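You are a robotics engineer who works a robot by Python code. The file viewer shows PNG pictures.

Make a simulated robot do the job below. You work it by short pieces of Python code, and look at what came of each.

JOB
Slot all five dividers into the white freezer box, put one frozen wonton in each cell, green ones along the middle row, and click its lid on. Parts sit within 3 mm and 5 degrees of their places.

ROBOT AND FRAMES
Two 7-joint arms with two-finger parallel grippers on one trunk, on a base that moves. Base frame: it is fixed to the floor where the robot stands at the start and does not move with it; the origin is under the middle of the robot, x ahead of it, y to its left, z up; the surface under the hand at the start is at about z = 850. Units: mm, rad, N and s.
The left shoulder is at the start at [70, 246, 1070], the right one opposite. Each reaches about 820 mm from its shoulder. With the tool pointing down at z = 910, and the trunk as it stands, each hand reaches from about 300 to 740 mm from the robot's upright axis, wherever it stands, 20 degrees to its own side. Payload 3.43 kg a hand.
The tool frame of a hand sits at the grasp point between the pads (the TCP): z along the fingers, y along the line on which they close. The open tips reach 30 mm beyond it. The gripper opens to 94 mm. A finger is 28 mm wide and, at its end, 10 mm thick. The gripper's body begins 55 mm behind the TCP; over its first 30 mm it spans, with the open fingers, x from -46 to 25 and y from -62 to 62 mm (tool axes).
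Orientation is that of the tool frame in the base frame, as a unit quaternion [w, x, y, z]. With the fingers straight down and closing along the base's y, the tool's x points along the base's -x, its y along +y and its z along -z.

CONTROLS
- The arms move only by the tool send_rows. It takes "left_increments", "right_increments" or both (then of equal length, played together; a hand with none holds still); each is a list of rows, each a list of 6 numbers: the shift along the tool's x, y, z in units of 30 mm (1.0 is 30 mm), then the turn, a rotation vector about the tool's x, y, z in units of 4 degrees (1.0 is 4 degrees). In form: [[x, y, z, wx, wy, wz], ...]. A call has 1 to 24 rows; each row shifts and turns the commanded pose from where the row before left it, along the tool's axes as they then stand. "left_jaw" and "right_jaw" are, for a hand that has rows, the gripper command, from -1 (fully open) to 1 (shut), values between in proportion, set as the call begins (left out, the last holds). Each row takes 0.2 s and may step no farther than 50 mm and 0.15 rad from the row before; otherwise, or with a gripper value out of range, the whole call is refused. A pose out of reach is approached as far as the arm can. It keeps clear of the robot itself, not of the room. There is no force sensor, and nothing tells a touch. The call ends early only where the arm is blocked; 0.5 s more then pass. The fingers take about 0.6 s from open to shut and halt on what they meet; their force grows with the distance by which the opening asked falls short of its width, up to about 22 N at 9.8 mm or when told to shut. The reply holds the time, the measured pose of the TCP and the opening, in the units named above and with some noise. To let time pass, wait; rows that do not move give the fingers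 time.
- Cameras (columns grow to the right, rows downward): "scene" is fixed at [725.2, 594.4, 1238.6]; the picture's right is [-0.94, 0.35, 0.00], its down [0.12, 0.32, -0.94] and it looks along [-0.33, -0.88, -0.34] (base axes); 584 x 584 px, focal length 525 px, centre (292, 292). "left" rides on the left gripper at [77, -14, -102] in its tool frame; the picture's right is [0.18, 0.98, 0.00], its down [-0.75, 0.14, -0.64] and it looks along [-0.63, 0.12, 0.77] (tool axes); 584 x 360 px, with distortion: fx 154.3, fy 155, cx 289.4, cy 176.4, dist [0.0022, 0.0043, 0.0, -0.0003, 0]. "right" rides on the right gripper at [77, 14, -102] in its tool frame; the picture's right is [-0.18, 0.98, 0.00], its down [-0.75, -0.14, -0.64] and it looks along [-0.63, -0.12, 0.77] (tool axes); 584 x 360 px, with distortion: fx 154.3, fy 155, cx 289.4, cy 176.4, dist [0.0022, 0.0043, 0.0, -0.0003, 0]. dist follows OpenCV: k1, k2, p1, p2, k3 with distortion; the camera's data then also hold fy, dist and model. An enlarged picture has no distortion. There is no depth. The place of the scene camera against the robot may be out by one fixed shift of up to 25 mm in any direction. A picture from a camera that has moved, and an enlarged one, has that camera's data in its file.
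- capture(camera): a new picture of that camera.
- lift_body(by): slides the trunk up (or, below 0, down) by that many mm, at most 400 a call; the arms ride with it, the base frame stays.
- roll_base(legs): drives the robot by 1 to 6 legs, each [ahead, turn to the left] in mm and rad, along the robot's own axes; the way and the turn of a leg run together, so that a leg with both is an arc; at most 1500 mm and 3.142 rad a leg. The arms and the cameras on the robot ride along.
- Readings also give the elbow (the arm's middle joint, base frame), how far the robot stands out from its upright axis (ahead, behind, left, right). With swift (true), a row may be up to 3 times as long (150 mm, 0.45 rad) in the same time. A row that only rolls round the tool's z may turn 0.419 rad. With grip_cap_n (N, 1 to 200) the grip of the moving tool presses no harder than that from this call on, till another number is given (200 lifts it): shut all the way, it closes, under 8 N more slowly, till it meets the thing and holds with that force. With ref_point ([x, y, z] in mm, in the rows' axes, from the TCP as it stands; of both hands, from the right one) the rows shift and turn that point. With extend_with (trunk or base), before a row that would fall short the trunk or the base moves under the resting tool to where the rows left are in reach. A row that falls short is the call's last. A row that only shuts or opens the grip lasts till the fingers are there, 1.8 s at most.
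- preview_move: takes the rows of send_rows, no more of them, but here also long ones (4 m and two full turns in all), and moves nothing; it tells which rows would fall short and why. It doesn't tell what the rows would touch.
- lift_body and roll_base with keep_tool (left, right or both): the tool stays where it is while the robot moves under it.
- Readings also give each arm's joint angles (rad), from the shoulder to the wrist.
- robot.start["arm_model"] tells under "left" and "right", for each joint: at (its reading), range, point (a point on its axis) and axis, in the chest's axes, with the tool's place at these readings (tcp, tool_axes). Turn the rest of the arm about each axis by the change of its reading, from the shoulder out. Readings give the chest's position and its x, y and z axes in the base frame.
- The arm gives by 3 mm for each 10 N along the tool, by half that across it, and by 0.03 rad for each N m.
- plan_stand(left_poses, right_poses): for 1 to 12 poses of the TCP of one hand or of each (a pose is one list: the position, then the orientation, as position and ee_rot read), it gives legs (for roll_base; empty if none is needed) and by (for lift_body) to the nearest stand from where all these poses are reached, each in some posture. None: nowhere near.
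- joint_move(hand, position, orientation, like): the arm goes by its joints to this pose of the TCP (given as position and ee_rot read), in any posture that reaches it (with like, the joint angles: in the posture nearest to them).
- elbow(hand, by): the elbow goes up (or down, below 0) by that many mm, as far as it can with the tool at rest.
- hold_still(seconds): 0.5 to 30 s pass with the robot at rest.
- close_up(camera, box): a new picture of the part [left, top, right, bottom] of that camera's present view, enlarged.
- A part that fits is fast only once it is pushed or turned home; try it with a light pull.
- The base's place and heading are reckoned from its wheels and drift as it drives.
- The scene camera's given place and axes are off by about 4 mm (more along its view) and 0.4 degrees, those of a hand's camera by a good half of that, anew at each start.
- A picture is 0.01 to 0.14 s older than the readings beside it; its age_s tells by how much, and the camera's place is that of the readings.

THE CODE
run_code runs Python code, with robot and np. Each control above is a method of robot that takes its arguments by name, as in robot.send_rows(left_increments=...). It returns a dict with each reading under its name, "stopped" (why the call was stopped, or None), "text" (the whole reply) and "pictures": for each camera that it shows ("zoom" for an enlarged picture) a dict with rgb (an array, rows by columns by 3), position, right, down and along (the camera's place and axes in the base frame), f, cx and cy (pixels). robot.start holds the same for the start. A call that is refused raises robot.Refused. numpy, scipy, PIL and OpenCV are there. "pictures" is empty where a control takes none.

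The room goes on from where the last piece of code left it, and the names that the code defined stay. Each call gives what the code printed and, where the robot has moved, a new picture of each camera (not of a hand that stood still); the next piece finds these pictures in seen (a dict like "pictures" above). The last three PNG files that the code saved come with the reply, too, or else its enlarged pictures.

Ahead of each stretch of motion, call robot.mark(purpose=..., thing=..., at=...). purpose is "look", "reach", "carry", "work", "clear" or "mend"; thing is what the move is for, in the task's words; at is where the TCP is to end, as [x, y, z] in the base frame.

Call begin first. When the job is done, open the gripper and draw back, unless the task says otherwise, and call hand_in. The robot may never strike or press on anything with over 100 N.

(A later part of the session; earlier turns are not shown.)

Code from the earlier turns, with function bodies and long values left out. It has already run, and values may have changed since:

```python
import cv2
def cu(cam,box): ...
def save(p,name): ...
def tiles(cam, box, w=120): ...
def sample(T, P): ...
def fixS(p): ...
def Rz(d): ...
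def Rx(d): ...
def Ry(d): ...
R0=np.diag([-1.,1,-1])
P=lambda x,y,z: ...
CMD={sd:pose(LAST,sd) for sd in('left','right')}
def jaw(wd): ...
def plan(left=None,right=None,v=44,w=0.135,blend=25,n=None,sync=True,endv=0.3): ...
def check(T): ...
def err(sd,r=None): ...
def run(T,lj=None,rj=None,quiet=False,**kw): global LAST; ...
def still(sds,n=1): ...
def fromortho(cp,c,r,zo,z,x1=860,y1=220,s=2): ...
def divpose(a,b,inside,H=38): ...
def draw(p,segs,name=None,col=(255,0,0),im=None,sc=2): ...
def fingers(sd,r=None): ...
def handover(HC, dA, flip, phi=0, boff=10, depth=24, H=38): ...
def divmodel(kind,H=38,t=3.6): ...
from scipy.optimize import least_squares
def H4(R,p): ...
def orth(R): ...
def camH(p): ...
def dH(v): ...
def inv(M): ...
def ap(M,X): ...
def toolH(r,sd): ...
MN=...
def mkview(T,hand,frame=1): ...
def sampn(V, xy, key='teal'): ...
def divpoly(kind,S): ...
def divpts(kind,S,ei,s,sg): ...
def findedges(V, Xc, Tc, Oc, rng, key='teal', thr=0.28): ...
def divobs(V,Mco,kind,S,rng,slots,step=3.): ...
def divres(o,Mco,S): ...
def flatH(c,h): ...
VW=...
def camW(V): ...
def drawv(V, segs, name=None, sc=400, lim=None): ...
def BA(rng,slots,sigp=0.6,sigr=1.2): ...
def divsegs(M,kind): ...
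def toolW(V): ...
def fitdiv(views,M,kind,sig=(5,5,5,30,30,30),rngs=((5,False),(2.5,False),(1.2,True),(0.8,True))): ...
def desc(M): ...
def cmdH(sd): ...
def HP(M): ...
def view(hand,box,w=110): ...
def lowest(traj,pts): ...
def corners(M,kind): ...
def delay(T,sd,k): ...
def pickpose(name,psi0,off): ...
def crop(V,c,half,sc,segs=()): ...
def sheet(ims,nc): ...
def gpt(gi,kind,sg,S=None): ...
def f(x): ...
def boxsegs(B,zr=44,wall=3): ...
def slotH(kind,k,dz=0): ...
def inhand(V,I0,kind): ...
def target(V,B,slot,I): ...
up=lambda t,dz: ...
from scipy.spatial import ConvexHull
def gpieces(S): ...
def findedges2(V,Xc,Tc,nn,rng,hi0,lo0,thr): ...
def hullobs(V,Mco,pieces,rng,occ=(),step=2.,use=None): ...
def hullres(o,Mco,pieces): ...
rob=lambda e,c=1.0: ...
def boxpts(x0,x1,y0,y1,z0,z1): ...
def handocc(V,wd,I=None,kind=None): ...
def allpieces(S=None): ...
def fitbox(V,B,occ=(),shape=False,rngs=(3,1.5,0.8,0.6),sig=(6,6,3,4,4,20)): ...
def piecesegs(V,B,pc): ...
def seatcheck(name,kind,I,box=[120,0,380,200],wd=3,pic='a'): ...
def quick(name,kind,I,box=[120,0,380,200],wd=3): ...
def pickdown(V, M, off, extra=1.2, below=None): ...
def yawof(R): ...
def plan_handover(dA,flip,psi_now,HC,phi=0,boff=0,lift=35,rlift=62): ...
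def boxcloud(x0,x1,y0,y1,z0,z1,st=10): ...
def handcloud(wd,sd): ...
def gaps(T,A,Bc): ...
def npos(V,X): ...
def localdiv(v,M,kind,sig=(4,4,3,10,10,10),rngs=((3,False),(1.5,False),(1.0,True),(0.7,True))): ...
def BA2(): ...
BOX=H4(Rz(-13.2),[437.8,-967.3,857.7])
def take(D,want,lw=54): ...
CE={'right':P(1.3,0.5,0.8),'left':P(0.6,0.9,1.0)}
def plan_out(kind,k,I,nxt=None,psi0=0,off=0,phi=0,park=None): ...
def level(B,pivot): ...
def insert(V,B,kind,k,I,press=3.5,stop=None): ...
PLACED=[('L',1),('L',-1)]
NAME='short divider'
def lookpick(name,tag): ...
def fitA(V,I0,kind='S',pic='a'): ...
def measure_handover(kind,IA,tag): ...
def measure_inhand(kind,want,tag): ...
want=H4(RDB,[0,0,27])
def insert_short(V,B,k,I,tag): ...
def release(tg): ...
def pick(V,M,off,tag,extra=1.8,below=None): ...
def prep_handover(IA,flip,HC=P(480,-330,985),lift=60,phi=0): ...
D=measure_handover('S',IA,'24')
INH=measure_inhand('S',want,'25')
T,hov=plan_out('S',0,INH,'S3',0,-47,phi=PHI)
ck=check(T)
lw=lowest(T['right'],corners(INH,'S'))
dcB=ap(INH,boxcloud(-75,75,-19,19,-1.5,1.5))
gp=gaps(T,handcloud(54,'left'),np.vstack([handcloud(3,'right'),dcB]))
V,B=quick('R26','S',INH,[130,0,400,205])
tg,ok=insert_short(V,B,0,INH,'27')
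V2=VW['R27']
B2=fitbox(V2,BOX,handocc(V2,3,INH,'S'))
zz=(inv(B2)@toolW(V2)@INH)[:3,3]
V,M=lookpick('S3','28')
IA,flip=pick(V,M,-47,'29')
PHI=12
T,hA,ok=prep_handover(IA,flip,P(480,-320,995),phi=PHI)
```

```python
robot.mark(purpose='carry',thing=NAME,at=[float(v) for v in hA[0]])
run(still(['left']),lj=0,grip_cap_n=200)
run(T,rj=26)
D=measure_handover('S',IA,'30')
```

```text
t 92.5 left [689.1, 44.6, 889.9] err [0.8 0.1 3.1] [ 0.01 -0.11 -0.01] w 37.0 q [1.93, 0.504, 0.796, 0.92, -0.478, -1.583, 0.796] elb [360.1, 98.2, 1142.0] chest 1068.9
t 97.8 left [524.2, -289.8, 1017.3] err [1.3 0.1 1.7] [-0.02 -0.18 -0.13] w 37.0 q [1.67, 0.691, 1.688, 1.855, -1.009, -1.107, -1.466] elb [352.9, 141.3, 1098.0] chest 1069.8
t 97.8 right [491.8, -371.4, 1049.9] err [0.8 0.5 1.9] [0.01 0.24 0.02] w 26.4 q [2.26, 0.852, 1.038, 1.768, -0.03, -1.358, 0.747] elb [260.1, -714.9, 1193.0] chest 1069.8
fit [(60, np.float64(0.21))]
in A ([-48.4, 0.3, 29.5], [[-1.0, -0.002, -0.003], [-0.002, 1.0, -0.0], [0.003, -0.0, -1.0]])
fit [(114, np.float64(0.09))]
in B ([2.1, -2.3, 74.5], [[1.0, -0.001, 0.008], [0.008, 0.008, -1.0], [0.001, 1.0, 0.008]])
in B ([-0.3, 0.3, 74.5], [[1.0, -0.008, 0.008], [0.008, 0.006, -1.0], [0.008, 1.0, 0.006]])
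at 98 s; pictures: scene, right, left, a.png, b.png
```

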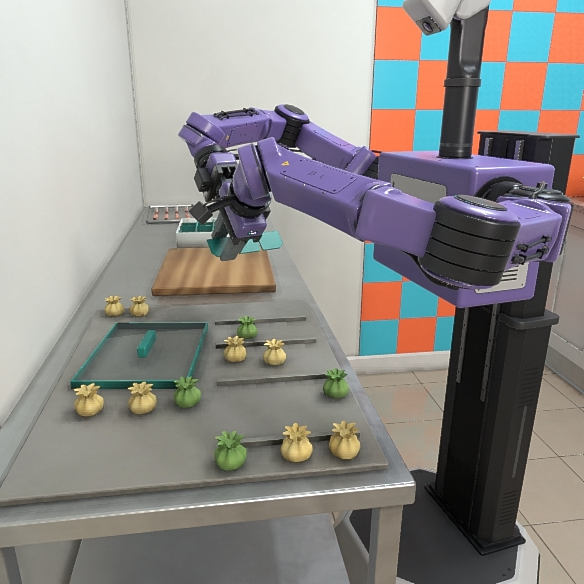

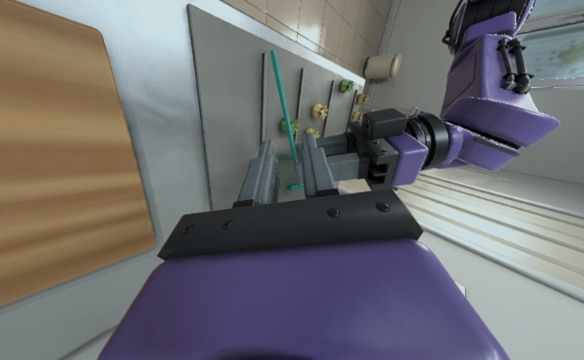

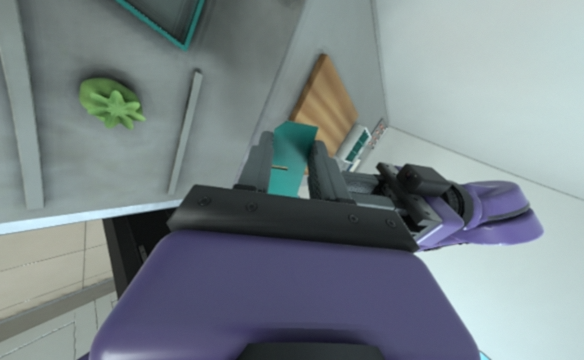

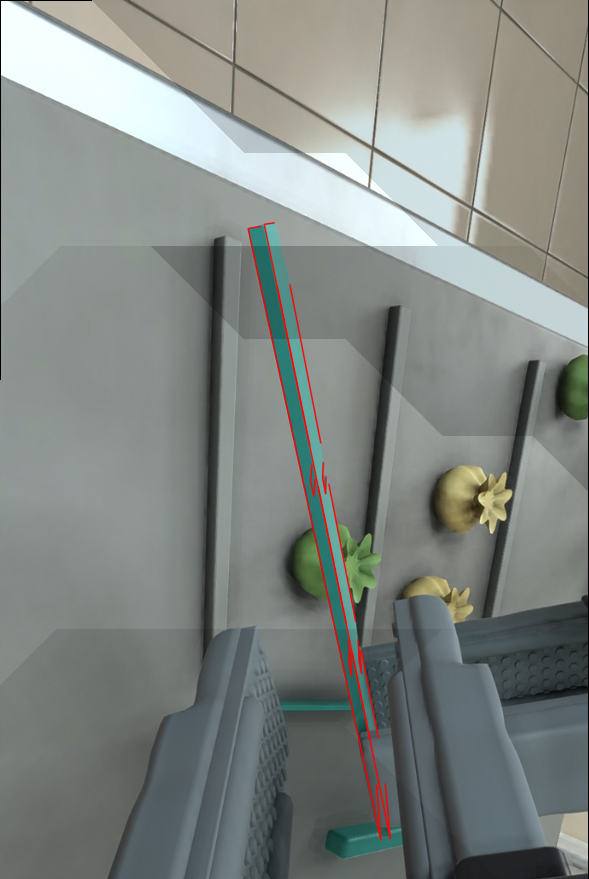

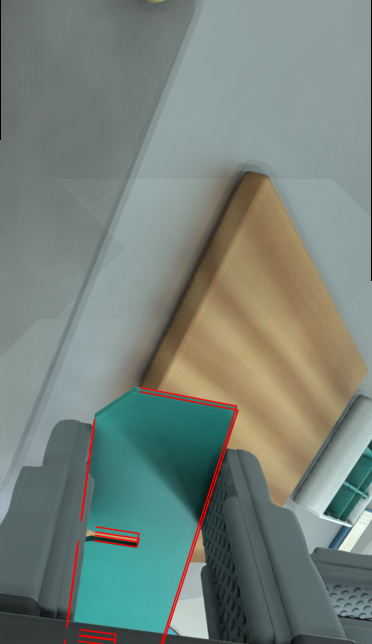

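```python
take(D,want)
INH=measure_inhand('S',want,'31')
T,hov=plan_out('S',1,INH,None,phi=PHI,park=[(P(430,90,1040),Rz(-130)@R0)])
ck=check(T);lw=lowest(T['right'],corners(INH,'S'));print(ck,lw)
dcB=ap(INH,boxcloud(-75,75,-19,19,-1.5,1.5))
gp=gaps(T,handcloud(54,'left'),np.vstack([handcloud(3,'right'),dcB]));print(gp,lowest(T['left'],handcloud(54,'left')))
assert ck[1]=='every row is in reach' and min(gp)>7 and abs(INH[0,3])<3
robot.mark(purpose='carry',thing=NAME,at=[float(v) for v in hov[0]])
run(T)
V,B=quick('R32','S',INH,[100,0,380,205])
drawv(V,piecesegs(V,B,allpieces())+divsegs(toolW(V)@INH,'S'),'c',700)
```

```text
t 99.8 right [485.0, -339.3, 1016.0] err [ 1.  -0.6  1.2] [0.03 0.38 0.08] w 2.0 q [2.22, 0.798, 1.025, 1.833, -0.11, -1.189, 0.702] elb [272.2, -702.3, 1192.9] chest 1069.8
t 100.4 left [523.3, -288.8, 1017.3] err [0.4 1.1 1.7] [ 0.   -0.34  0.07] w 53.7 q [1.672, 0.695, 1.686, 1.862, -1.014, -1.105, -1.461] elb [347.9, 141.9, 1098.6] chest 1069.8
fit [(85, np.float64(0.19))]
left ([0.8, -1.7, 27.4], [[1.0, 0.001, -0.003], [-0.003, 0.0, -1.0], [-0.001, 1.0, 0.0]])
fit [(65, np.float64(0.22))]
right ([-0.5, 0.2, 27.2], [[1.0, 0.0, -0.002], [-0.002, 0.0, -1.0], [-0.0, 1.0, 0.0]])
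use ([-0.5, 0.0, 27.2], [[1.0, 0.0, -0.002], [-0.002, 0.0, -1.0], [0.0, 1.0, 0.0]])
(18, 'every row is in reach') [981, 981, 981, 981, 982, 984, 984, 979, 973, 967, 962, 956, 951, 945, 940, 934, 920, 906]
[14, 35, 54, 92, 159, 234, 308, 378, 444, 511, 578, 645, 706, 759, 800, 838, 864, 879] [977, 994, 996, 996, 996, 997, 998, 999, 1000, 1002, 1004, 1006, 1007, 1009, 1009, 1009, 1009, 1009]
t 104.5 left [429.5, 91.2, 1041.0] err [-0.5  1.2  1. ] [-0.11 -0.3   0.05] w 53.7 q [2.19, 1.44, 1.403, 2.054, -0.311, -2.484, -0.613] elb [170.2, 262.8, 1107.4] chest 1071.1
t 104.5 right [448.3, -919.3, 955.1] err [ 0.9 -0.3  2. ] [-0.19  0.24  0.23] w 2.0 q [2.541, 1.415, 0.66, 1.201, -0.784, -2.054, 0.62] elb [141.6, -791.7, 1111.5] chest 1071.1
box fit 449 0.44 shift [ 0.59  2.22  0.65 -1.52 -1.05  0.01]
box ([438.9, -965.3, 858.3], [[0.974, -0.228, 0.001], [0.228, 0.974, -0.002], [-0.001, 0.002, 1.0]])
in box ([0.3, 46.9, 69.3], [[-1.0, -0.003, 0.005], [0.005, 0.002, 1.0], [-0.003, 1.0, -0.002]])
at 105 s; pictures: scene, right, left, a.png, b.png, c.png
```

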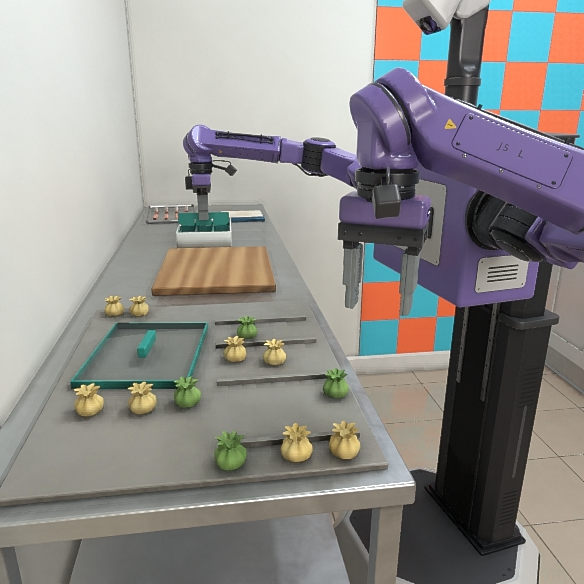

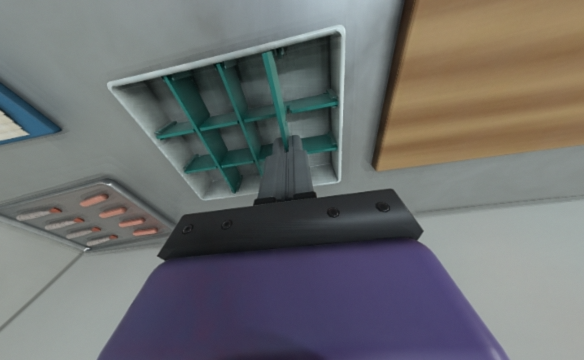

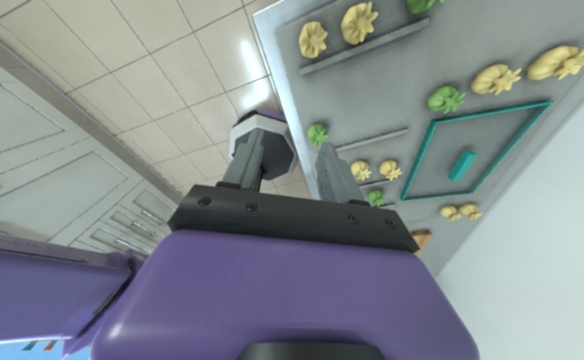

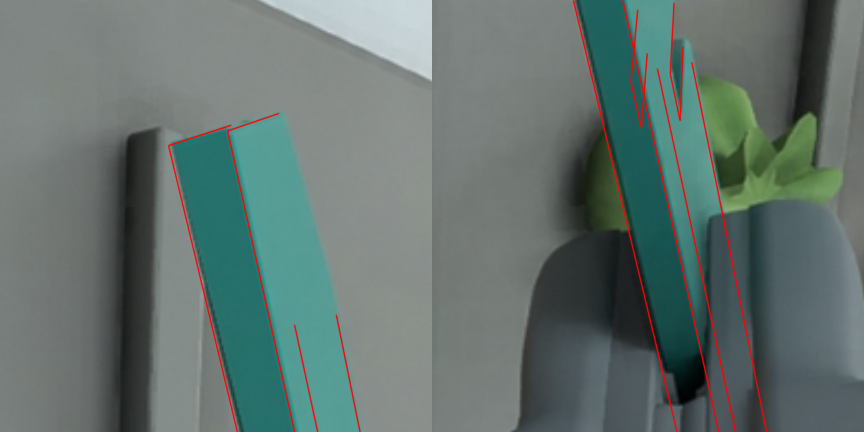

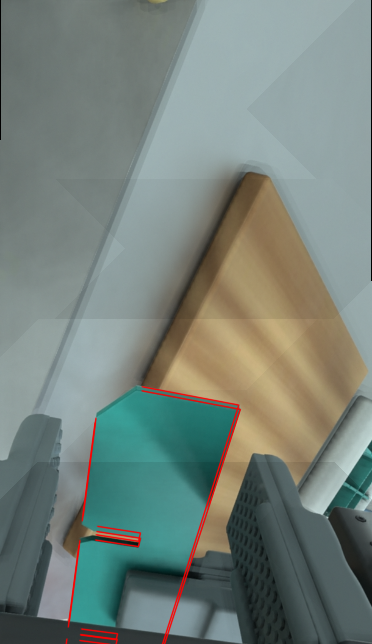

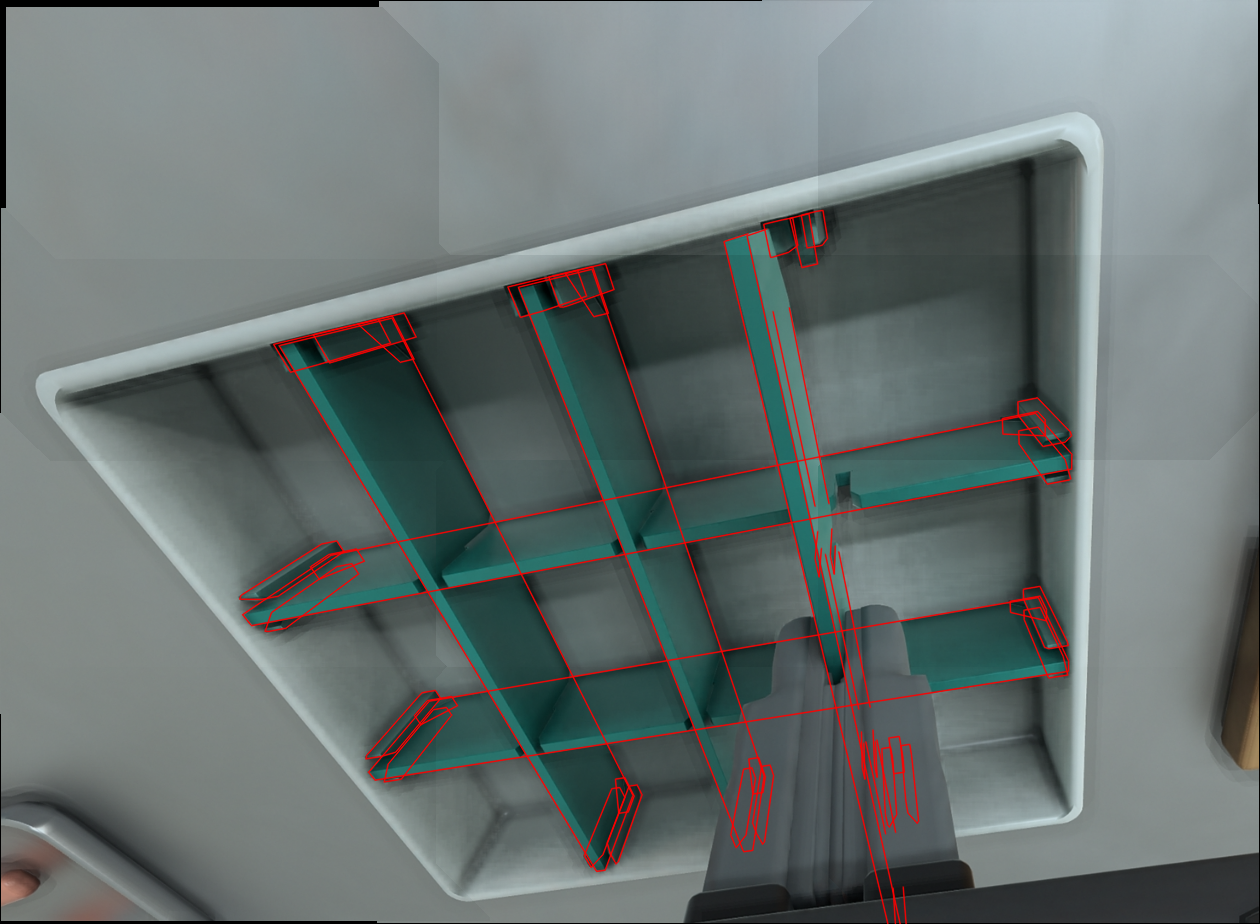

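```python
BOX=H4(Rz(-13.17),[438.4,-965.2,857.5])
tg,ok=insert_short(V,B,1,INH,'33')
V2=VW['R33'];B2=fitbox(V2,BOX,handocc(V2,3,INH,'S'));zz=(inv(B2)@toolW(V2)@INH)[:3,3];print(zz)
assert ok and zz[2]<20.5
release(tg);PLACED.append(('S',1))
VW['L34']=view('left',[280,0,584,235])
drawv(VW['L34'],[],'c',600)
```

```text
corr [  0.5   3.1 -50.3] [ 0.17 -0.24 -0.15]
t 106.4 right [450.4, -916.8, 914.5] err [ 2.5 -0.9  0.7] [-0.15  0.34  0.14] w 2.0 q [2.491, 1.447, 0.63, 1.237, -0.845, -1.925, 0.569] elb [134.8, -795.1, 1096.7] chest 1071.1
t 107.5 right [450.4, -916.2, 905.7] err [ 2.5 -0.3  7.9] [-0.25  0.47  0.14] w 2.0 q [2.466, 1.44, 0.618, 1.234, -0.853, -1.881, 0.545] elb [140.0, -795.3, 1098.3] chest 1071.4
box fit 353 0.37 shift [ 0.22  0.16 -0.26 -1.23 -2.42 -1.51]
box ([438.7, -965.1, 857.2], [[0.973, -0.229, 0.002], [0.229, 0.973, -0.001], [-0.002, 0.002, 1.0]])
in box ([-0.1, 50.4, 20.6], [[-1.0, -0.002, 0.005], [0.005, -0.001, 1.0], [-0.002, 1.0, 0.001]])
box fit 353 0.37 shift [ 0.22  0.16 -0.26 -1.23 -2.42 -1.51]
[-0.08204535 50.44745549 20.55956344]
Traceback (most recent call last):
  File "code61", line 4, in <module>
    assert ok and zz[2]<20.5
           ^^^^^^^^^^^^^^^^^
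AssertionError
at 107 s; pictures: scene, right, a.png, b.png
```

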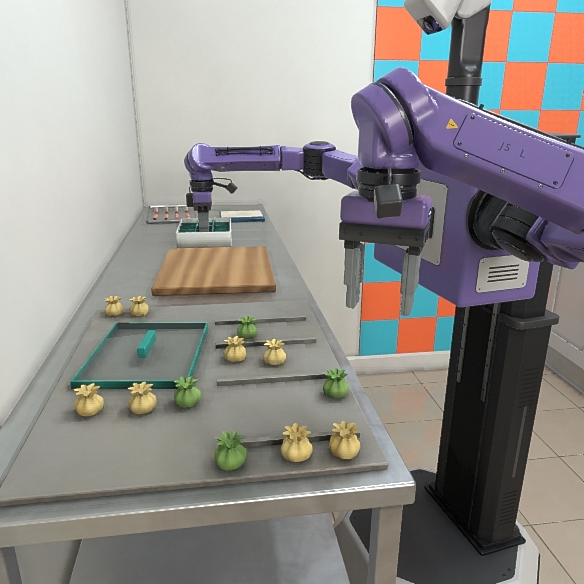

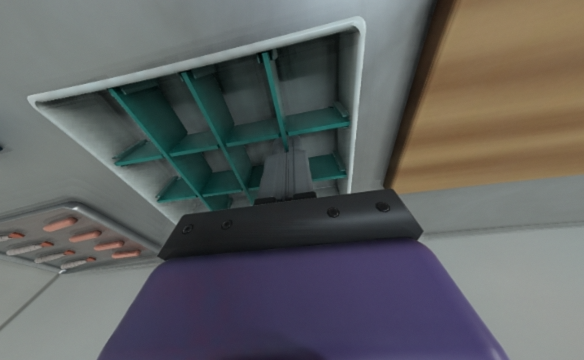

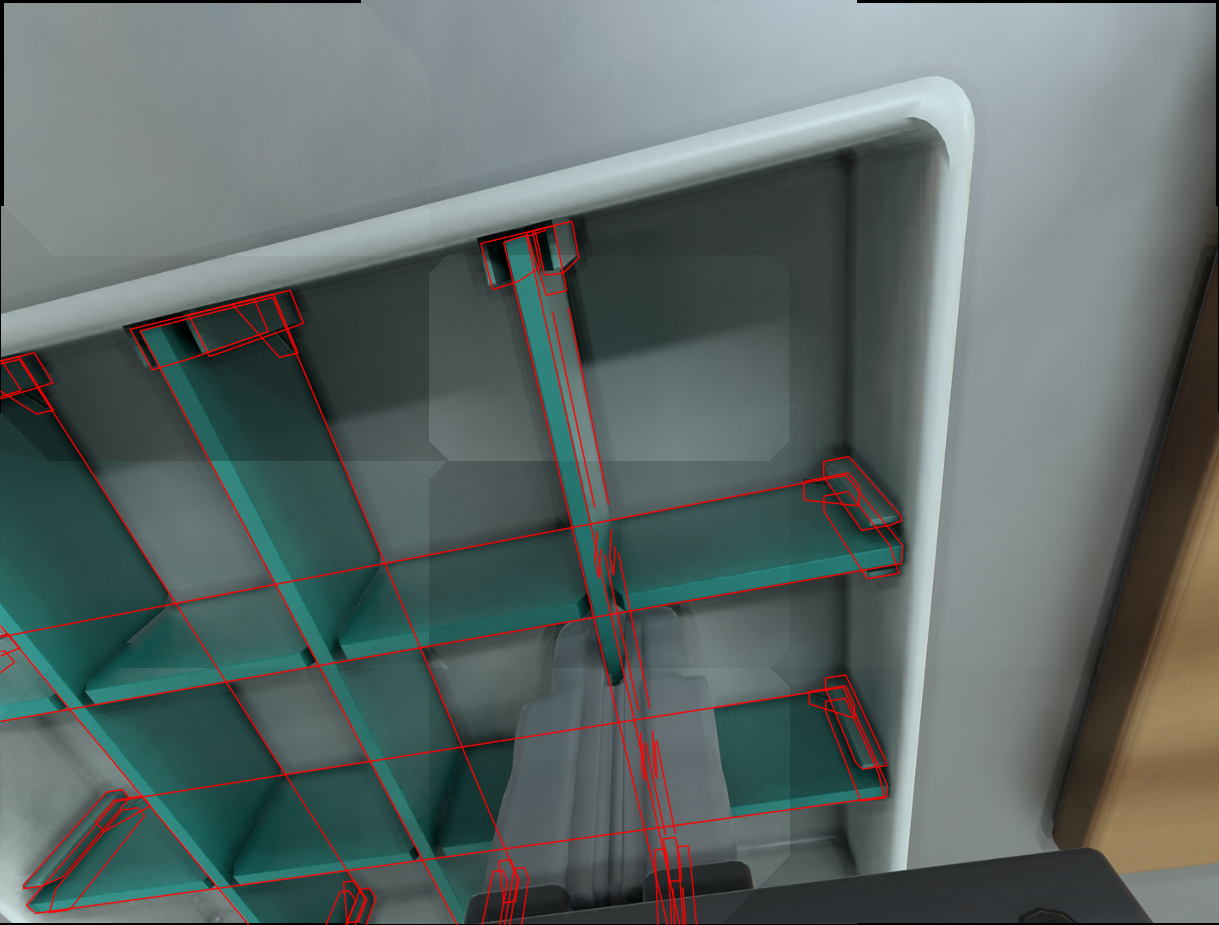

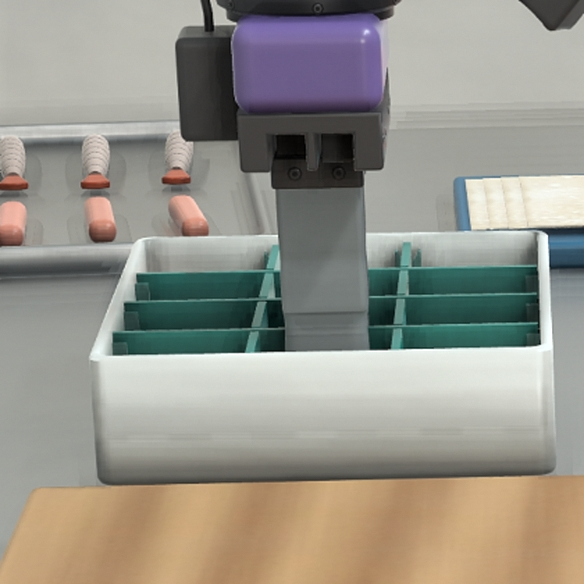

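```python
release(tg);PLACED.append(('S',1))
VW['L34']=view('left',[280,0,584,235])
s=cu('scene',[170,205,240,255]);save(s,'b')
TS1=[fixS(p) for p in tiles('scene',[60,285,380,480],100)]
def worldpts(V,z,x0,x1,y0,y1,s):
    W_=int((y1-y0)*s);H_=int((x1-x0)*s)
    X,Y=np.meshgrid(x1-(np.arange(H_)+.5)/s,y1-(np.arange(W_)+.5)/s,indexing='ij')
    return np.stack([X,Y,np.full(X.shape,z)],-1)
def orthoV(V,x0,x1,y0,y1,z,s=2):
    Pw=worldpts(V,z,x0,x1,y0,y1,s);Q=ap(V['C']@inv(camW(V)),Pw.reshape(-1,3)).reshape(Pw.shape)
    return np.ascontiguousarray(sample(V['T'],Q).clip(0,255).astype(np.uint8))
W0={'g1':(511,-207),'y1':(553,-128),'y2':(497,-97),'g2':(623,124),'y3':(554,138),'y4':(495,151),'g3':(451,24),'g4':(646,-18),'y5':(712,-24),'y6':(778,-38),'y7':(682,-372),'y8':(728,-386)}
rows=[]
for v in('L1','R1','L34','L0','R0'):
    rows+=[orthoV(VW[v],c[0]-28,c[0]+28,c[1]-28,c[1]+28,891,2) for c in W0.values()]
save(sheet(rows,12),'a')
```

```text
t 108.4 right [449.8, -914.8, 906.4] err [1.9 1.1 1.6] [0.31 0.29 0.38] w 23.9 q [2.48, 1.45, 0.621, 1.241, -0.848, -1.897, 0.553] elb [136.5, -795.3, 1094.4] chest 1070.7
at 108 s; pictures: scene, right, b.png, a.png
```

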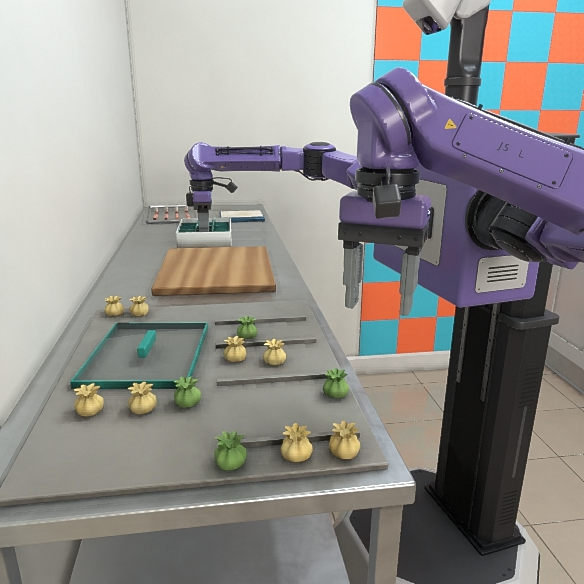

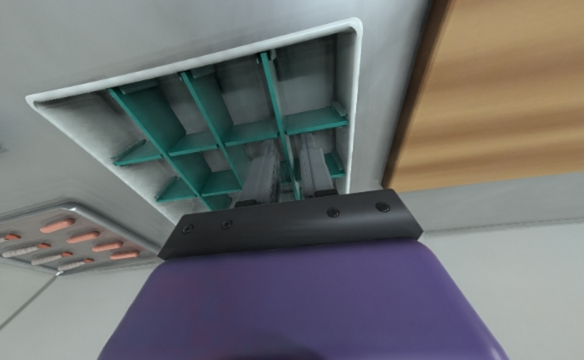

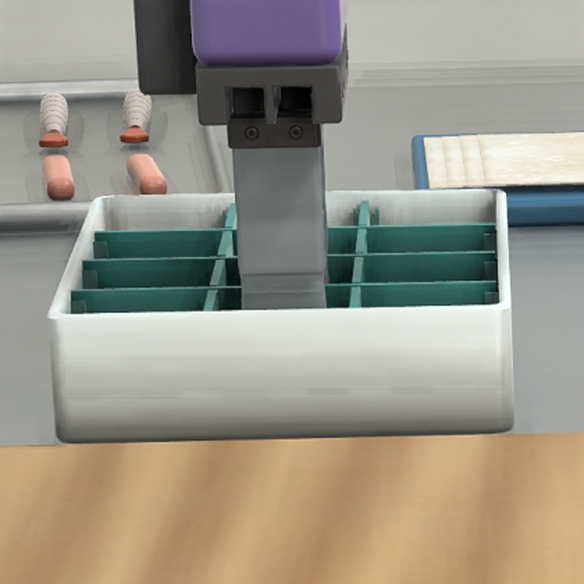

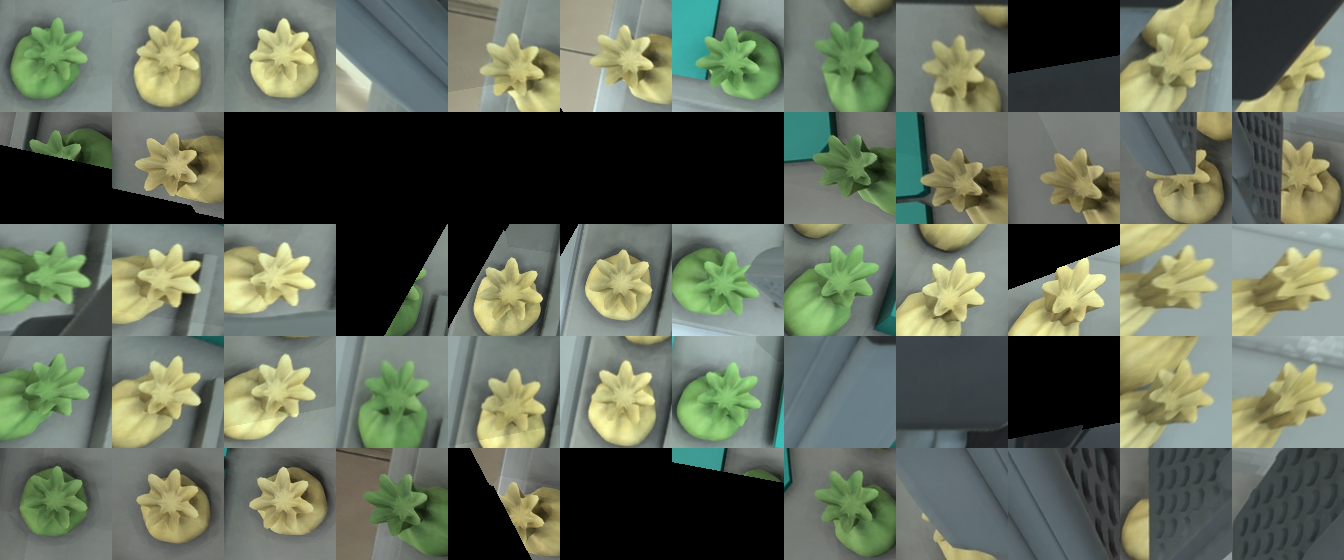

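```python
def wmaskf(rgb):
    f=rgb.astype(np.float32);return (np.maximum(f[...,0],f[...,1])-f[...,2]-0.8*np.maximum(0,f[...,2]-f[...,0]))/(f.max(-1)*0.7+30)
def sampw(V,Pw):
    Q=ap(V['C']@inv(camW(V)),Pw.reshape(-1,3));return sample(V['T'],Q)
def carve(c,views):
    g=np.arange(-22,22.1,0.75);z=np.arange(857,900,0.75)
    X,Y,Zz=np.meshgrid(c[0]+g,c[1]+g,z,indexing='ij');Pw=np.stack([X,Y,Zz],-1)
    out=np.zeros(X.shape,int);used=[]
    for v in views:
        rgb=sampw(VW[v],Pw);m=wmaskf(rgb).reshape(X.shape);seen_=(rgb.sum(1)>0).reshape(X.shape)
        core=m[(np.hypot(X-c[0],Y-c[1])<10)&(Zz>864)&(Zz<880)]
        if (core>0.2).mean()<0.98: continue
        used.append(v);out+=(seen_&(m<0.17))
    return Pw,out<=1,used
Pw,occ,used=carve(W0['g1'],[v for v in VW if v!='B1']);print(used)
for k in range(0,occ.shape[2],2):
    pts_=Pw[:,:,k][occ[:,:,k]]
    if len(pts_)>3:
        wd=[np.ptp(pts_[:,:2]@[np.cos(a_),np.sin(a_)]) for a_ in np.radians([0,45,90,135])]
        print(round(Pw[0,0,k,2],1),pts_[:,:2].mean(0).round(1),np.round(wd,1))
s=cu('scene',[222,305,272,355]);save(s,'a')
s=cu('scene',[95,285,155,325]);save(s,'b')
```

```text
['R0', 'L0', 'L1', 'L2', 'R18', 'R19', 'L34']
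857.0 [ 516.5 -206.9] [30.8 24.4 22.5 26.5]
858.5 [ 516.1 -206.8] [31.5 26.5 25.5 28.6]
860.0 [ 515.6 -206.6] [32.2 28.1 28.5 30.2]
861.5 [ 515.1 -206.5] [33.  30.2 30.8 32.4]
863.0 [ 514.7 -206.2] [33.8 32.4 33.8 33.9]
864.5 [ 514.4 -206.1] [34.5 34.5 35.2 35. ]
866.0 [ 514.1 -206.4] [35.2 35.5 36.  36.1]
867.5 [ 514.  -206.5] [35.2 35.5 36.  36.6]
869.0 [ 513.8 -206.5] [36.  35.5 36.  36.6]
870.5 [ 513.7 -206.4] [36.  35.5 36.  36.6]
872.0 [ 513.6 -206.4] [36.  35.5 36.  36.6]
873.5 [ 513.6 -206.5] [36.  35.5 36.  37.1]
875.0 [ 513.5 -206.4] [35.2 35.  35.2 36.1]
876.5 [ 513.5 -206.4] [34.5 35.  36.  35.5]
878.0 [ 513.6 -206.5] [34.5 35.  36.8 35. ]
879.5 [ 513.6 -206.7] [33.8 34.5 36.8 33.4]
881.0 [ 513.7 -206.6] [33.8 34.5 37.5 34.5]
882.5 [ 513.7 -206.5] [33.8 34.5 37.5 34.5]
884.0 [ 513.7 -206.4] [32.2 34.5 37.5 34.5]
885.5 [ 513.7 -206.4] [29.2 34.5 36.  34.5]
887.0 [ 513.7 -206.5] [27.  33.9 34.5 33.9]
888.5 [ 513.3 -206.6] [27.  33.4 34.5 33.4]
890.0 [ 513.2 -206.7] [29.2 32.4 33.8 32.4]
891.5 [ 513.2 -206.6] [30.8 31.8 33.  31.8]
893.0 [ 512.9 -206.7] [30.  30.2 30.8 31.3]
894.5 [ 512.  -206.2] [26.2 27.  27.8 28.6]
896.0 [ 511.4 -206.1] [24.  24.9 24.  24.4]
897.5 [ 510.7 -205.8] [24.  22.8 20.2 23.3]
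899.0 [ 510.3 -205.8] [22.5 20.2 18.  20.7]
at 108 s; pictures: a.png, b.png
```

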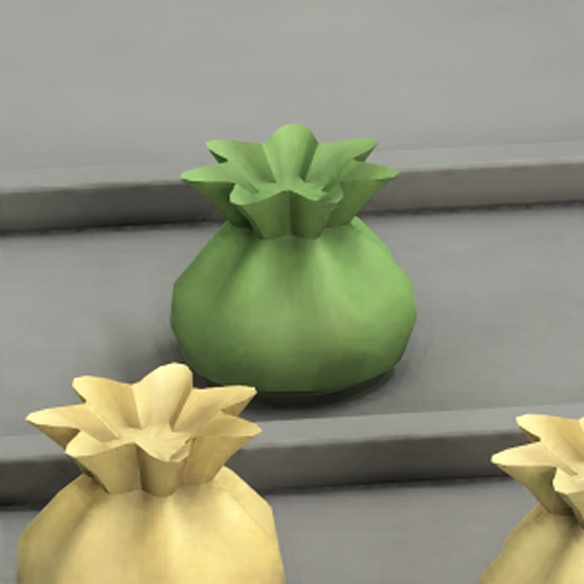

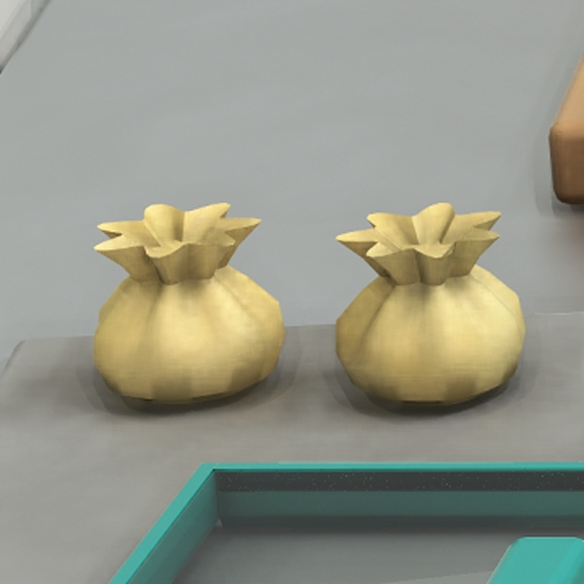

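```python
PROF=np.array([(0,9.5),(2,13.2),(5,16.2),(8,17.5),(11,17.8),(14,17.2),(17,15.6),(20,13),(23,9.7)])
th=np.radians(np.arange(0,360,7.5))
WB=np.array([[r*np.cos(t_),r*np.sin(t_),z] for z,r in PROF for t_ in th])
WF=np.array([[r*np.cos(t_),r*np.sin(t_),z] for z,r in((24,9),(32,16.5),(35,16.5)) for t_ in th[::3]])
def wonobs(V,Mw,rng,occ=()):
    for p in V['T']:
        if 'won' not in p: p['won']=cv2.GaussianBlur(wmaskf(p['rgb']),(0,0),0.8)
    Ci=inv(camW(V));Xc=ap(Ci@Mw,WB);N=Xc[:,:2]/Xc[:,2:];vs=ConvexHull(N).vertices
    i,j=vs,np.roll(vs,-1);d=N[j]-N[i];nn=np.c_[d[:,1],-d[:,0]]/np.linalg.norm(d,axis=1)[:,None];q=(N[i]+N[j])/2
    free=np.ones(len(q),bool)
    for o in [ap(Mw,WF)]+list(occ):
        oc=ap(Ci,o)
        if (oc[:,2]>5).all():
            e=ConvexHull(oc[:,:2]/oc[:,2:],qhull_options='QJ').equations;free&=~((q@e[:,:2].T+e[:,2]-0.006)<0).all(1)
    i,j,nn,q=i[free],j[free],nn[free],q[free]
    if len(i)==0: return None
    K=41;half=rng/Xc[i,2]+3/800;ss=np.linspace(-1,1,K)[None]*half[:,None]
    pr=sampn(V,q[:,None]+ss[...,None]*nn[:,None],'won');ok=np.zeros(len(i),bool);dd=np.zeros(len(i))
    for k in np.where(np.isfinite(pr).all(1))[0]:
        f=pr[k];gr=-np.gradient(f);m=int(np.argmax(gr[2:-2]))+2;kk=max(2,int(round(3/800/(ss[k,1]-ss[k,0]))));a,b=max(0,m-kk),min(K-1,m+kk)
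        if f[a]>0.2 and f[b]<0.17 and f[a]-f[b]>0.13:
            wv=np.clip(gr[a:b+1],0,None)**2;dd[k]=(wv*ss[k,a:b+1]).sum()/wv.sum();ok[k]=True
    return dict(X=(WB[i]+WB[j])[ok]/2,nn=nn[ok],m=(q+dd[:,None]*nn)[ok])
def fitwon(views,M0,occs=None,sig=(6,6,0.3),rngs=(6,4,2,1.5),verbose=True):
    x=np.zeros(3)
    for rng in rngs:
        obs=[(inv(camW(V)),wonobs(V,M0@H4(np.eye(3),x),rng,occs[k] if occs else ())) for k,V in enumerate(views)]
        obs=[o for o in obs if o[1] is not None and len(o[1]['X'])>5]
        def res(x):
            r=[]
            for Ci,o in obs:
                c=ap(Ci@M0,o['X']+x);r.append(((c[:,:2]/c[:,2:]-o['m'])*o['nn']).sum(1)*c[:,2])
            return np.concatenate(r) if r else np.zeros(0)
        x=least_squares(lambda x:np.r_[rob(res(x),0.6)/0.6,x/np.array(sig)],x).x
    e=res(x)
    if verbose: print('wonton fit',len(e),np.median(np.abs(e)).round(2) if len(e) else None,np.median(e).round(2) if len(e) else None,x.round(1))
    return M0@H4(np.eye(3),x),len(e)
TRAYZ=859.6
WP={}
for k,c in W0.items():
    vs=[VW[v] for v in('L1','R1','L34','L0','R0')]
    M,n=fitwon(vs,H4(np.eye(3),[c[0],c[1]-(3 if k in('y3','y4','y6','y8') else 0),TRAYZ]),sig=(8,8,1.0),rngs=(7,5,3,2,1.5));WP[k]=M[:3,3];print(k,WP[k].round(1))
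```

```text
wonton fit 145 0.33 -0.2 [ 2.6  0.8 -1.4]
g1 [ 513.6 -206.2  858.2]
wonton fit 161 0.35 -0.21 [ 1.7 -0.3 -2.2]
y1 [ 554.7 -128.3  857.4]
wonton fit 123 0.41 -0.24 [ 2.  -1.1 -2.2]
y2 [499.  -98.1 857.4]
wonton fit 87 0.29 -0.06 [ 0.5 -1.9 -2.2]
g2 [623.5 122.1 857.4]
wonton fit 129 0.4 -0.25 [-5.3 -1.  -2.1]
y3 [548.7 134.  857.5]
wonton fit 79 0.31 -0.19 [-1.2 -1.3 -1.5]
y4 [493.8 146.7 858.1]
wonton fit 96 0.41 -0.22 [-1.9 -0.4 -2.2]
g3 [449.1  23.6 857.4]
wonton fit 143 0.31 -0.13 [ 1.9 -3.2 -2.3]
g4 [647.9 -21.2 857.3]
wonton fit 131 0.33 -0.12 [-5.9 -0.9 -2.2]
y5 [706.1 -24.9 857.4]
wonton fit 101 0.41 -0.26 [-6.  -2.2 -1.9]
y6 [772.  -43.2 857.7]
wonton fit 174 0.4 -0.24 [-1.4 -1.5 -1. ]
y7 [ 680.6 -373.5  858.6]
wonton fit 123 0.54 -0.36 [-0.3 -2.2 -1.4]
y8 [ 727.7 -391.2  858.2]
at 108 s; pictures: none, as the robot has not moved
```

```python
TRAYZ=859.0
PROF=np.array([(0,11.5),(1.5,14),(3.5,16.0),(6.5,17.3),(9.5,17.6),(12.5,17.0),(15.5,15.4),(18.5,12.8),(21.5,9.5)])
WB=np.array([[r*np.cos(t_),r*np.sin(t_),z] for z,r in PROF for t_ in th])
for k in WP:
    M,n=fitwon([VW[v] for v in('L1','R1','L34','L0','R0')],H4(np.eye(3),[*WP[k][:2],TRAYZ]),sig=(8,8,1.0),rngs=(2,1.5));WP[k]=M[:3,3]
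def wtool(az,tilt): return Rz(az)@Ry(-tilt)@R0
def wgrasp(base,R,hz=24.5,xo=0):
    # tool pose whose fingertip centre is hz above the wonton's base
    return np.array(base)+[0,0,hz]-30.5*R[:,2]+xo*R[:,0],R
def go_to_wonton(name,az,tilt,hz=24.5,xo=0,lift=55,hover=34,via=(),opening=44,dry=False):
    R=wtool(az,tilt);g,_=wgrasp(WP[name],R,hz,xo);g=g-CE['right']
    p0,Rr=CMD['right'];hv=(g+[0,0,hover],R)
    d=(p0-g)*[1,1,0];d/=np.linalg.norm(d)
    wp=[(p0+[0,0,lift],Rr)]+list(via)+[(hv[0]+d*45+[0,0,16],R),hv]
    T=plan(right=wp,v=47,w=0.14,blend=18);ck=check(T)
    print(ck,lowest(T['right'],handcloud(opening,'right')))
    if dry: return T
    assert ck[1]=='every row is in reach'
    robot.mark(purpose='reach',thing=('green' if name[0]=='g' else 'yellow')+' wonton',at=[float(v) for v in g])
    return T
CE['right']=P(1.3,0.2,1.3)
T=go_to_wonton('g1',-13,0)
# the fingers stay narrow until they are out of the box
run(T,rj=40)
V=VW['R35']=view('right',[235,95,345,200])
Mw,n=fitwon([V],H4(np.eye(3),[*WP['g1'][:2],TRAYZ]),[handocc(V,40)]);print(desc(inv(toolW(V))@Mw))
drawv(V,piecesegs(V,Mw,[WB,WF]),'a',1100)
```

```text
wonton fit 147 0.39 -0.27 [-0.1 -0.   0.3]
wonton fit 163 0.39 -0.29 [-0.1 -0.1 -0.3]
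wonton fit 124 0.42 -0.21 [-0.  -0.2 -0.8]
wonton fit 88 0.48 -0.15 [ 0.   0.  -0.5]
wonton fit 128 0.39 -0.21 [ 0.1  0.  -0.8]
wonton fit 77 0.29 -0.2 [-0.2 -0.1  0.3]
wonton fit 96 0.43 -0.23 [-0.   0.1 -0.9]
wonton fit 145 0.32 -0.2 [-0.1 -0.  -0.5]
wonton fit 129 0.32 -0.14 [ 0.1 -0.  -0.4]
wonton fit 102 0.47 -0.36 [-0.  -0.1 -0.1]
wonton fit 177 0.45 -0.29 [0.  0.1 0.6]
wonton fit 123 0.55 -0.3 [ 0.  -0.2  0.2]
(18, 'every row is in reach') [897, 928, 928, 929, 929, 929, 929, 930, 930, 930, 930, 931, 931, 931, 931, 931, 922, 916]
t 112.5 right [511.8, -205.1, 947.9] err [-0.4  1.4  0.9] [-0.23  0.03  0.26] w 39.9 q [2.149, -0.014, 1.073, 1.365, -0.424, -1.529, 1.766] elb [343.7, -484.1, 1219.0] chest 1070.3
wonton fit 28 0.28 0.01 [-0.7  0.6  0. ]
([-1.8, 0.2, 88.3], [[-0.975, 0.221, -0.002], [0.221, 0.975, -0.005], [0.001, -0.005, -1.0]])
at 112 s; pictures: scene, right, a.png
```

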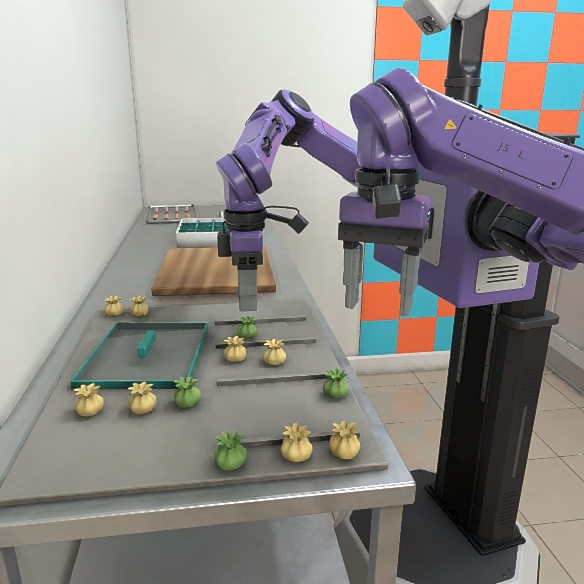

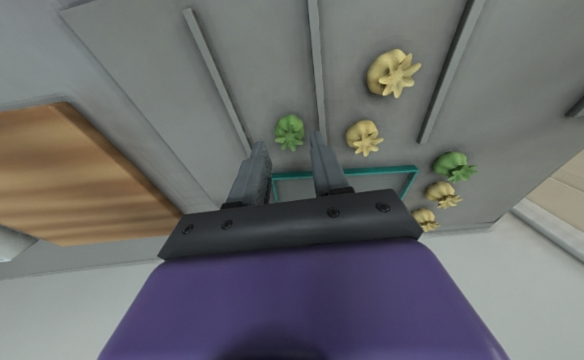

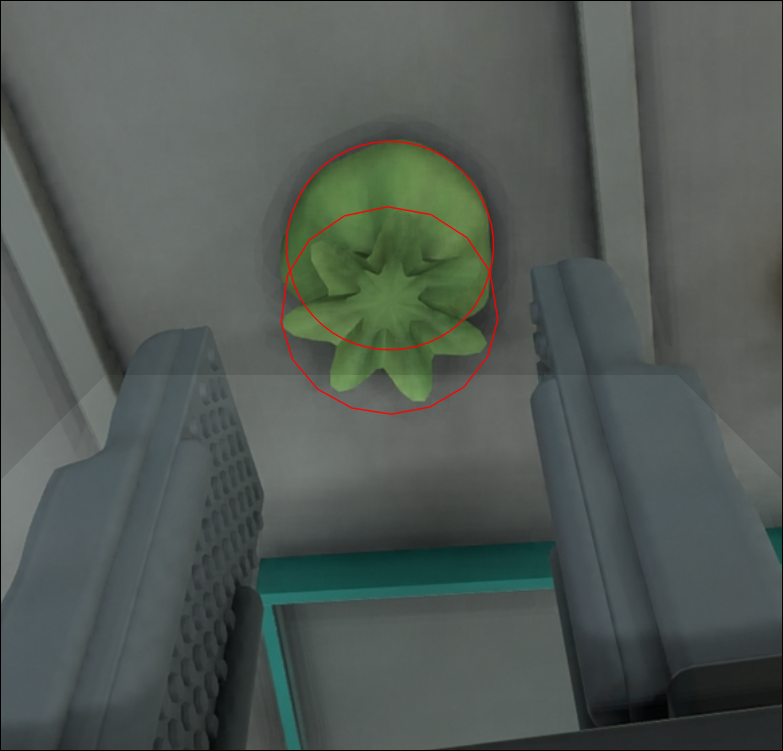

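```python
def grip_wonton(V,Mw,hz=24.5,xo=0,capn=7):
    TB=toolW(V);g,_=wgrasp(Mw[:3,3],TB[:3,:3],hz,xo)
    d=g-TB[:3,3];p0,Rr=CMD['right'];tg=(p0+d,Rr)
    run(plan(right=[(p0+[d[0],d[1],d[2]*0.45],Rr),tg],v=16,blend=5,endv=0.2),quiet=True)
    run(still(['right']),rj=0,grip_cap_n=capn)
    IW=inv(H4(TB[:3,:3],g))@Mw
    return IW
IW=grip_wonton(V,Mw)
V=VW['R36']=view('right',[235,95,345,200])
drawv(V,piecesegs(V,toolW(V)@IW,[WB,WF]),'a',1100)
s=cu('scene',[217,290,277,350]);save(s,'b')
```

```text
t 115.2 right [513.9, -206.3, 916.7] err [0.1 0.7 3. ] [-0.21  0.14  0.37] w 25.0 q [2.108, -0.028, 1.031, 1.379, -0.478, -1.445, 1.742] elb [349.8, -478.7, 1204.6] chest 1070.3
at 115 s; pictures: scene, right, a.png, b.png
```

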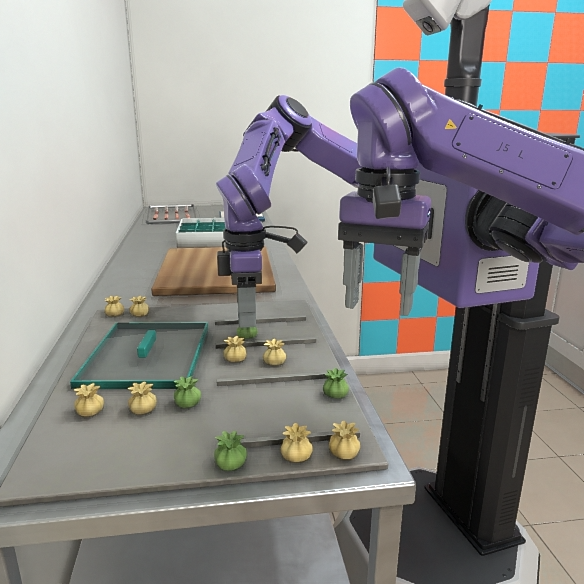

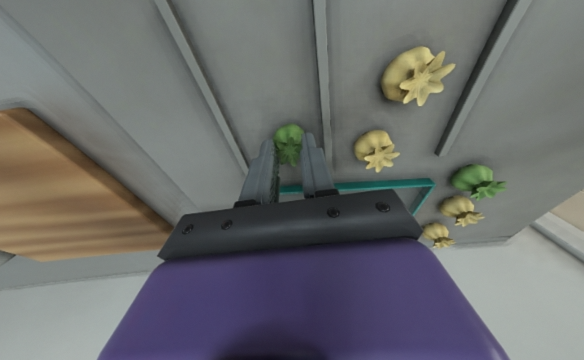

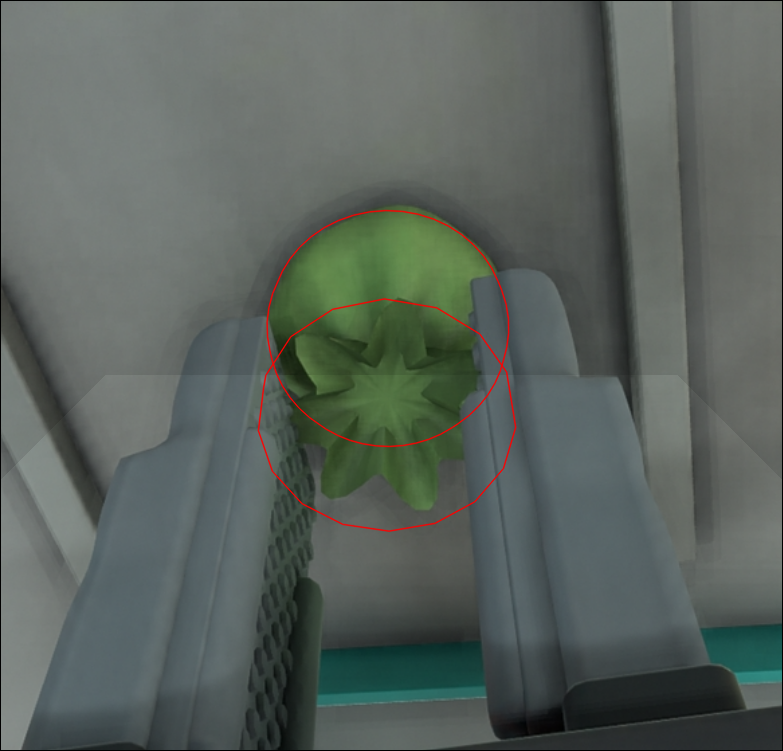

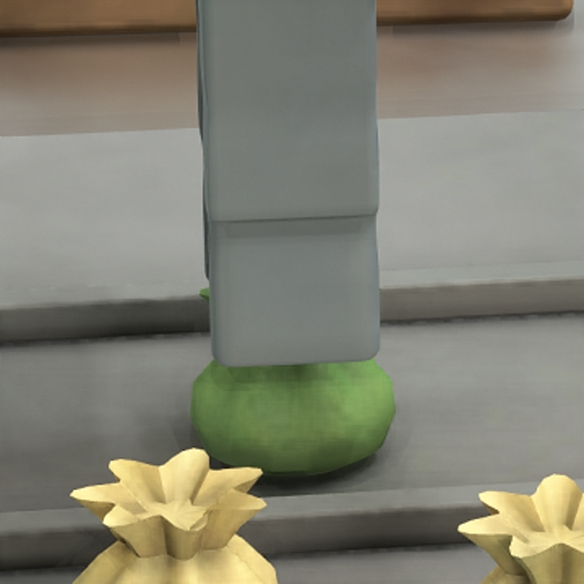

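```python
WIN={}
def cellc(i,j):
    return np.array([[-50.75,0,50.75][j],[75.75,25,-25,-75.75][i],0.])
def tipdrop(R):  # how far the lowest fingertip corner is below the tip centre
    return 12.5*abs(R[2,0])
def carry_plan(IW,ij,az,tilt,lift=62,via=(),hb=52):
    R=wtool(az,tilt);base=ap(BOX,cellc(*ij)+[0,0,hb])
    hv=(base-R@IW[:3,3]-CE['right'],R)
    p0,Rr=CMD['right'];d=(p0-hv[0])*[1,1,0];d/=np.linalg.norm(d)
    T=plan(right=[(p0+[0,0,lift],Rr)]+list(via)+[(hv[0]+d*45+[0,0,14],R),hv],v=47,w=0.14,blend=18)
    ck=check(T);print(ck,[int(ap(H4(R_,p),IW[:3,3])[2]) for p,R_ in T['right']])
    return T,hv,ck[1]=='every row is in reach'
def wocc(B): return [ap(B@H4(np.eye(3),cellc(*ij)),np.vstack([WB,WF])*[1.15,1.15,1]) for ij in WIN]
def look_cell(IW,ij,tag,wd=25,box=None):
    Tn=H4(*CMD['right'][::-1]);Cn=Tn@MN['right']
    c=ap(inv(Cn)@BOX,boxpts(-78,78,-103,103,0,40));uv=c[:,:2]/np.maximum(c[:,2:],20)*154.5+[289.4,176.4]
    bx=[max(130,uv[:,0].min()),max(0,uv[:,1].min()),min(450,uv[:,0].max()),min(205,uv[:,1].max())]
    bx=[min(bx[0],250),min(bx[1],100),max(bx[2],330),max(bx[3],180)]
    V=VW['R'+tag]=view('right',bx,120);TB=toolW(V)
    oc=handocc(V,wd)
    if IW is not None:
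        Mw,n=fitwon([V],TB@IW,[oc],sig=(3,3,0.3),rngs=(4,2,1.5));I2=inv(TB)@Mw;oc=oc+[ap(Mw,np.vstack([WB,WF]))]
    else: I2=None
    B=fitbox(V,BOX,oc+wocc(BOX),sig=(6,6,0.8,1.5,1.5,15))
    segs=piecesegs(V,B,allpieces()[-5:])
    if IW is not None:
        print('in hand',I2[:3,3].round(1),'was',IW[:3,3].round(1),'in box',(inv(B)@Mw)[:3,3].round(1),'cell',cellc(*ij));segs+=piecesegs(V,Mw,[WB])
    drawv(V,segs,'a',600)
    return V,B,I2
T,hv,ok=carry_plan(IW,(2,1),-13.2,0);assert ok
robot.mark(purpose='carry',thing='green wonton',at=[float(v) for v in hv[0]])
run(T)
V,B,I2=look_cell(IW,(2,1),'37')
s=cu('scene',[170,185,240,255]);save(s,'b')
```

```text
(20, 'every row is in reach') [882, 919, 920, 920, 921, 921, 921, 921, 921, 921, 921, 921, 921, 921, 921, 922, 922, 921, 914, 908]
t 119.8 right [433.4, -989.4, 966.7] err [2.  0.5 3.5] [ 0.13  0.1  -0.01] w 25.0 q [2.367, 1.29, 0.709, 0.817, -0.695, -2.019, 0.321] elb [169.5, -782.7, 1129.2] chest 1070.6
wonton fit 17 0.2 -0.03 [-0.   0.6 -0. ]
box fit 417 0.28 shift [ 0.31  0.54 -0.79 -2.26 -2.09 -1.52]
in hand [ 0.1  0.7 55. ] was [-0.   0.1 55. ] in box [  0.4 -24.9  52.9] cell [  0. -25.   0.]
at 120 s; pictures: scene, right, a.png, b.png
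```

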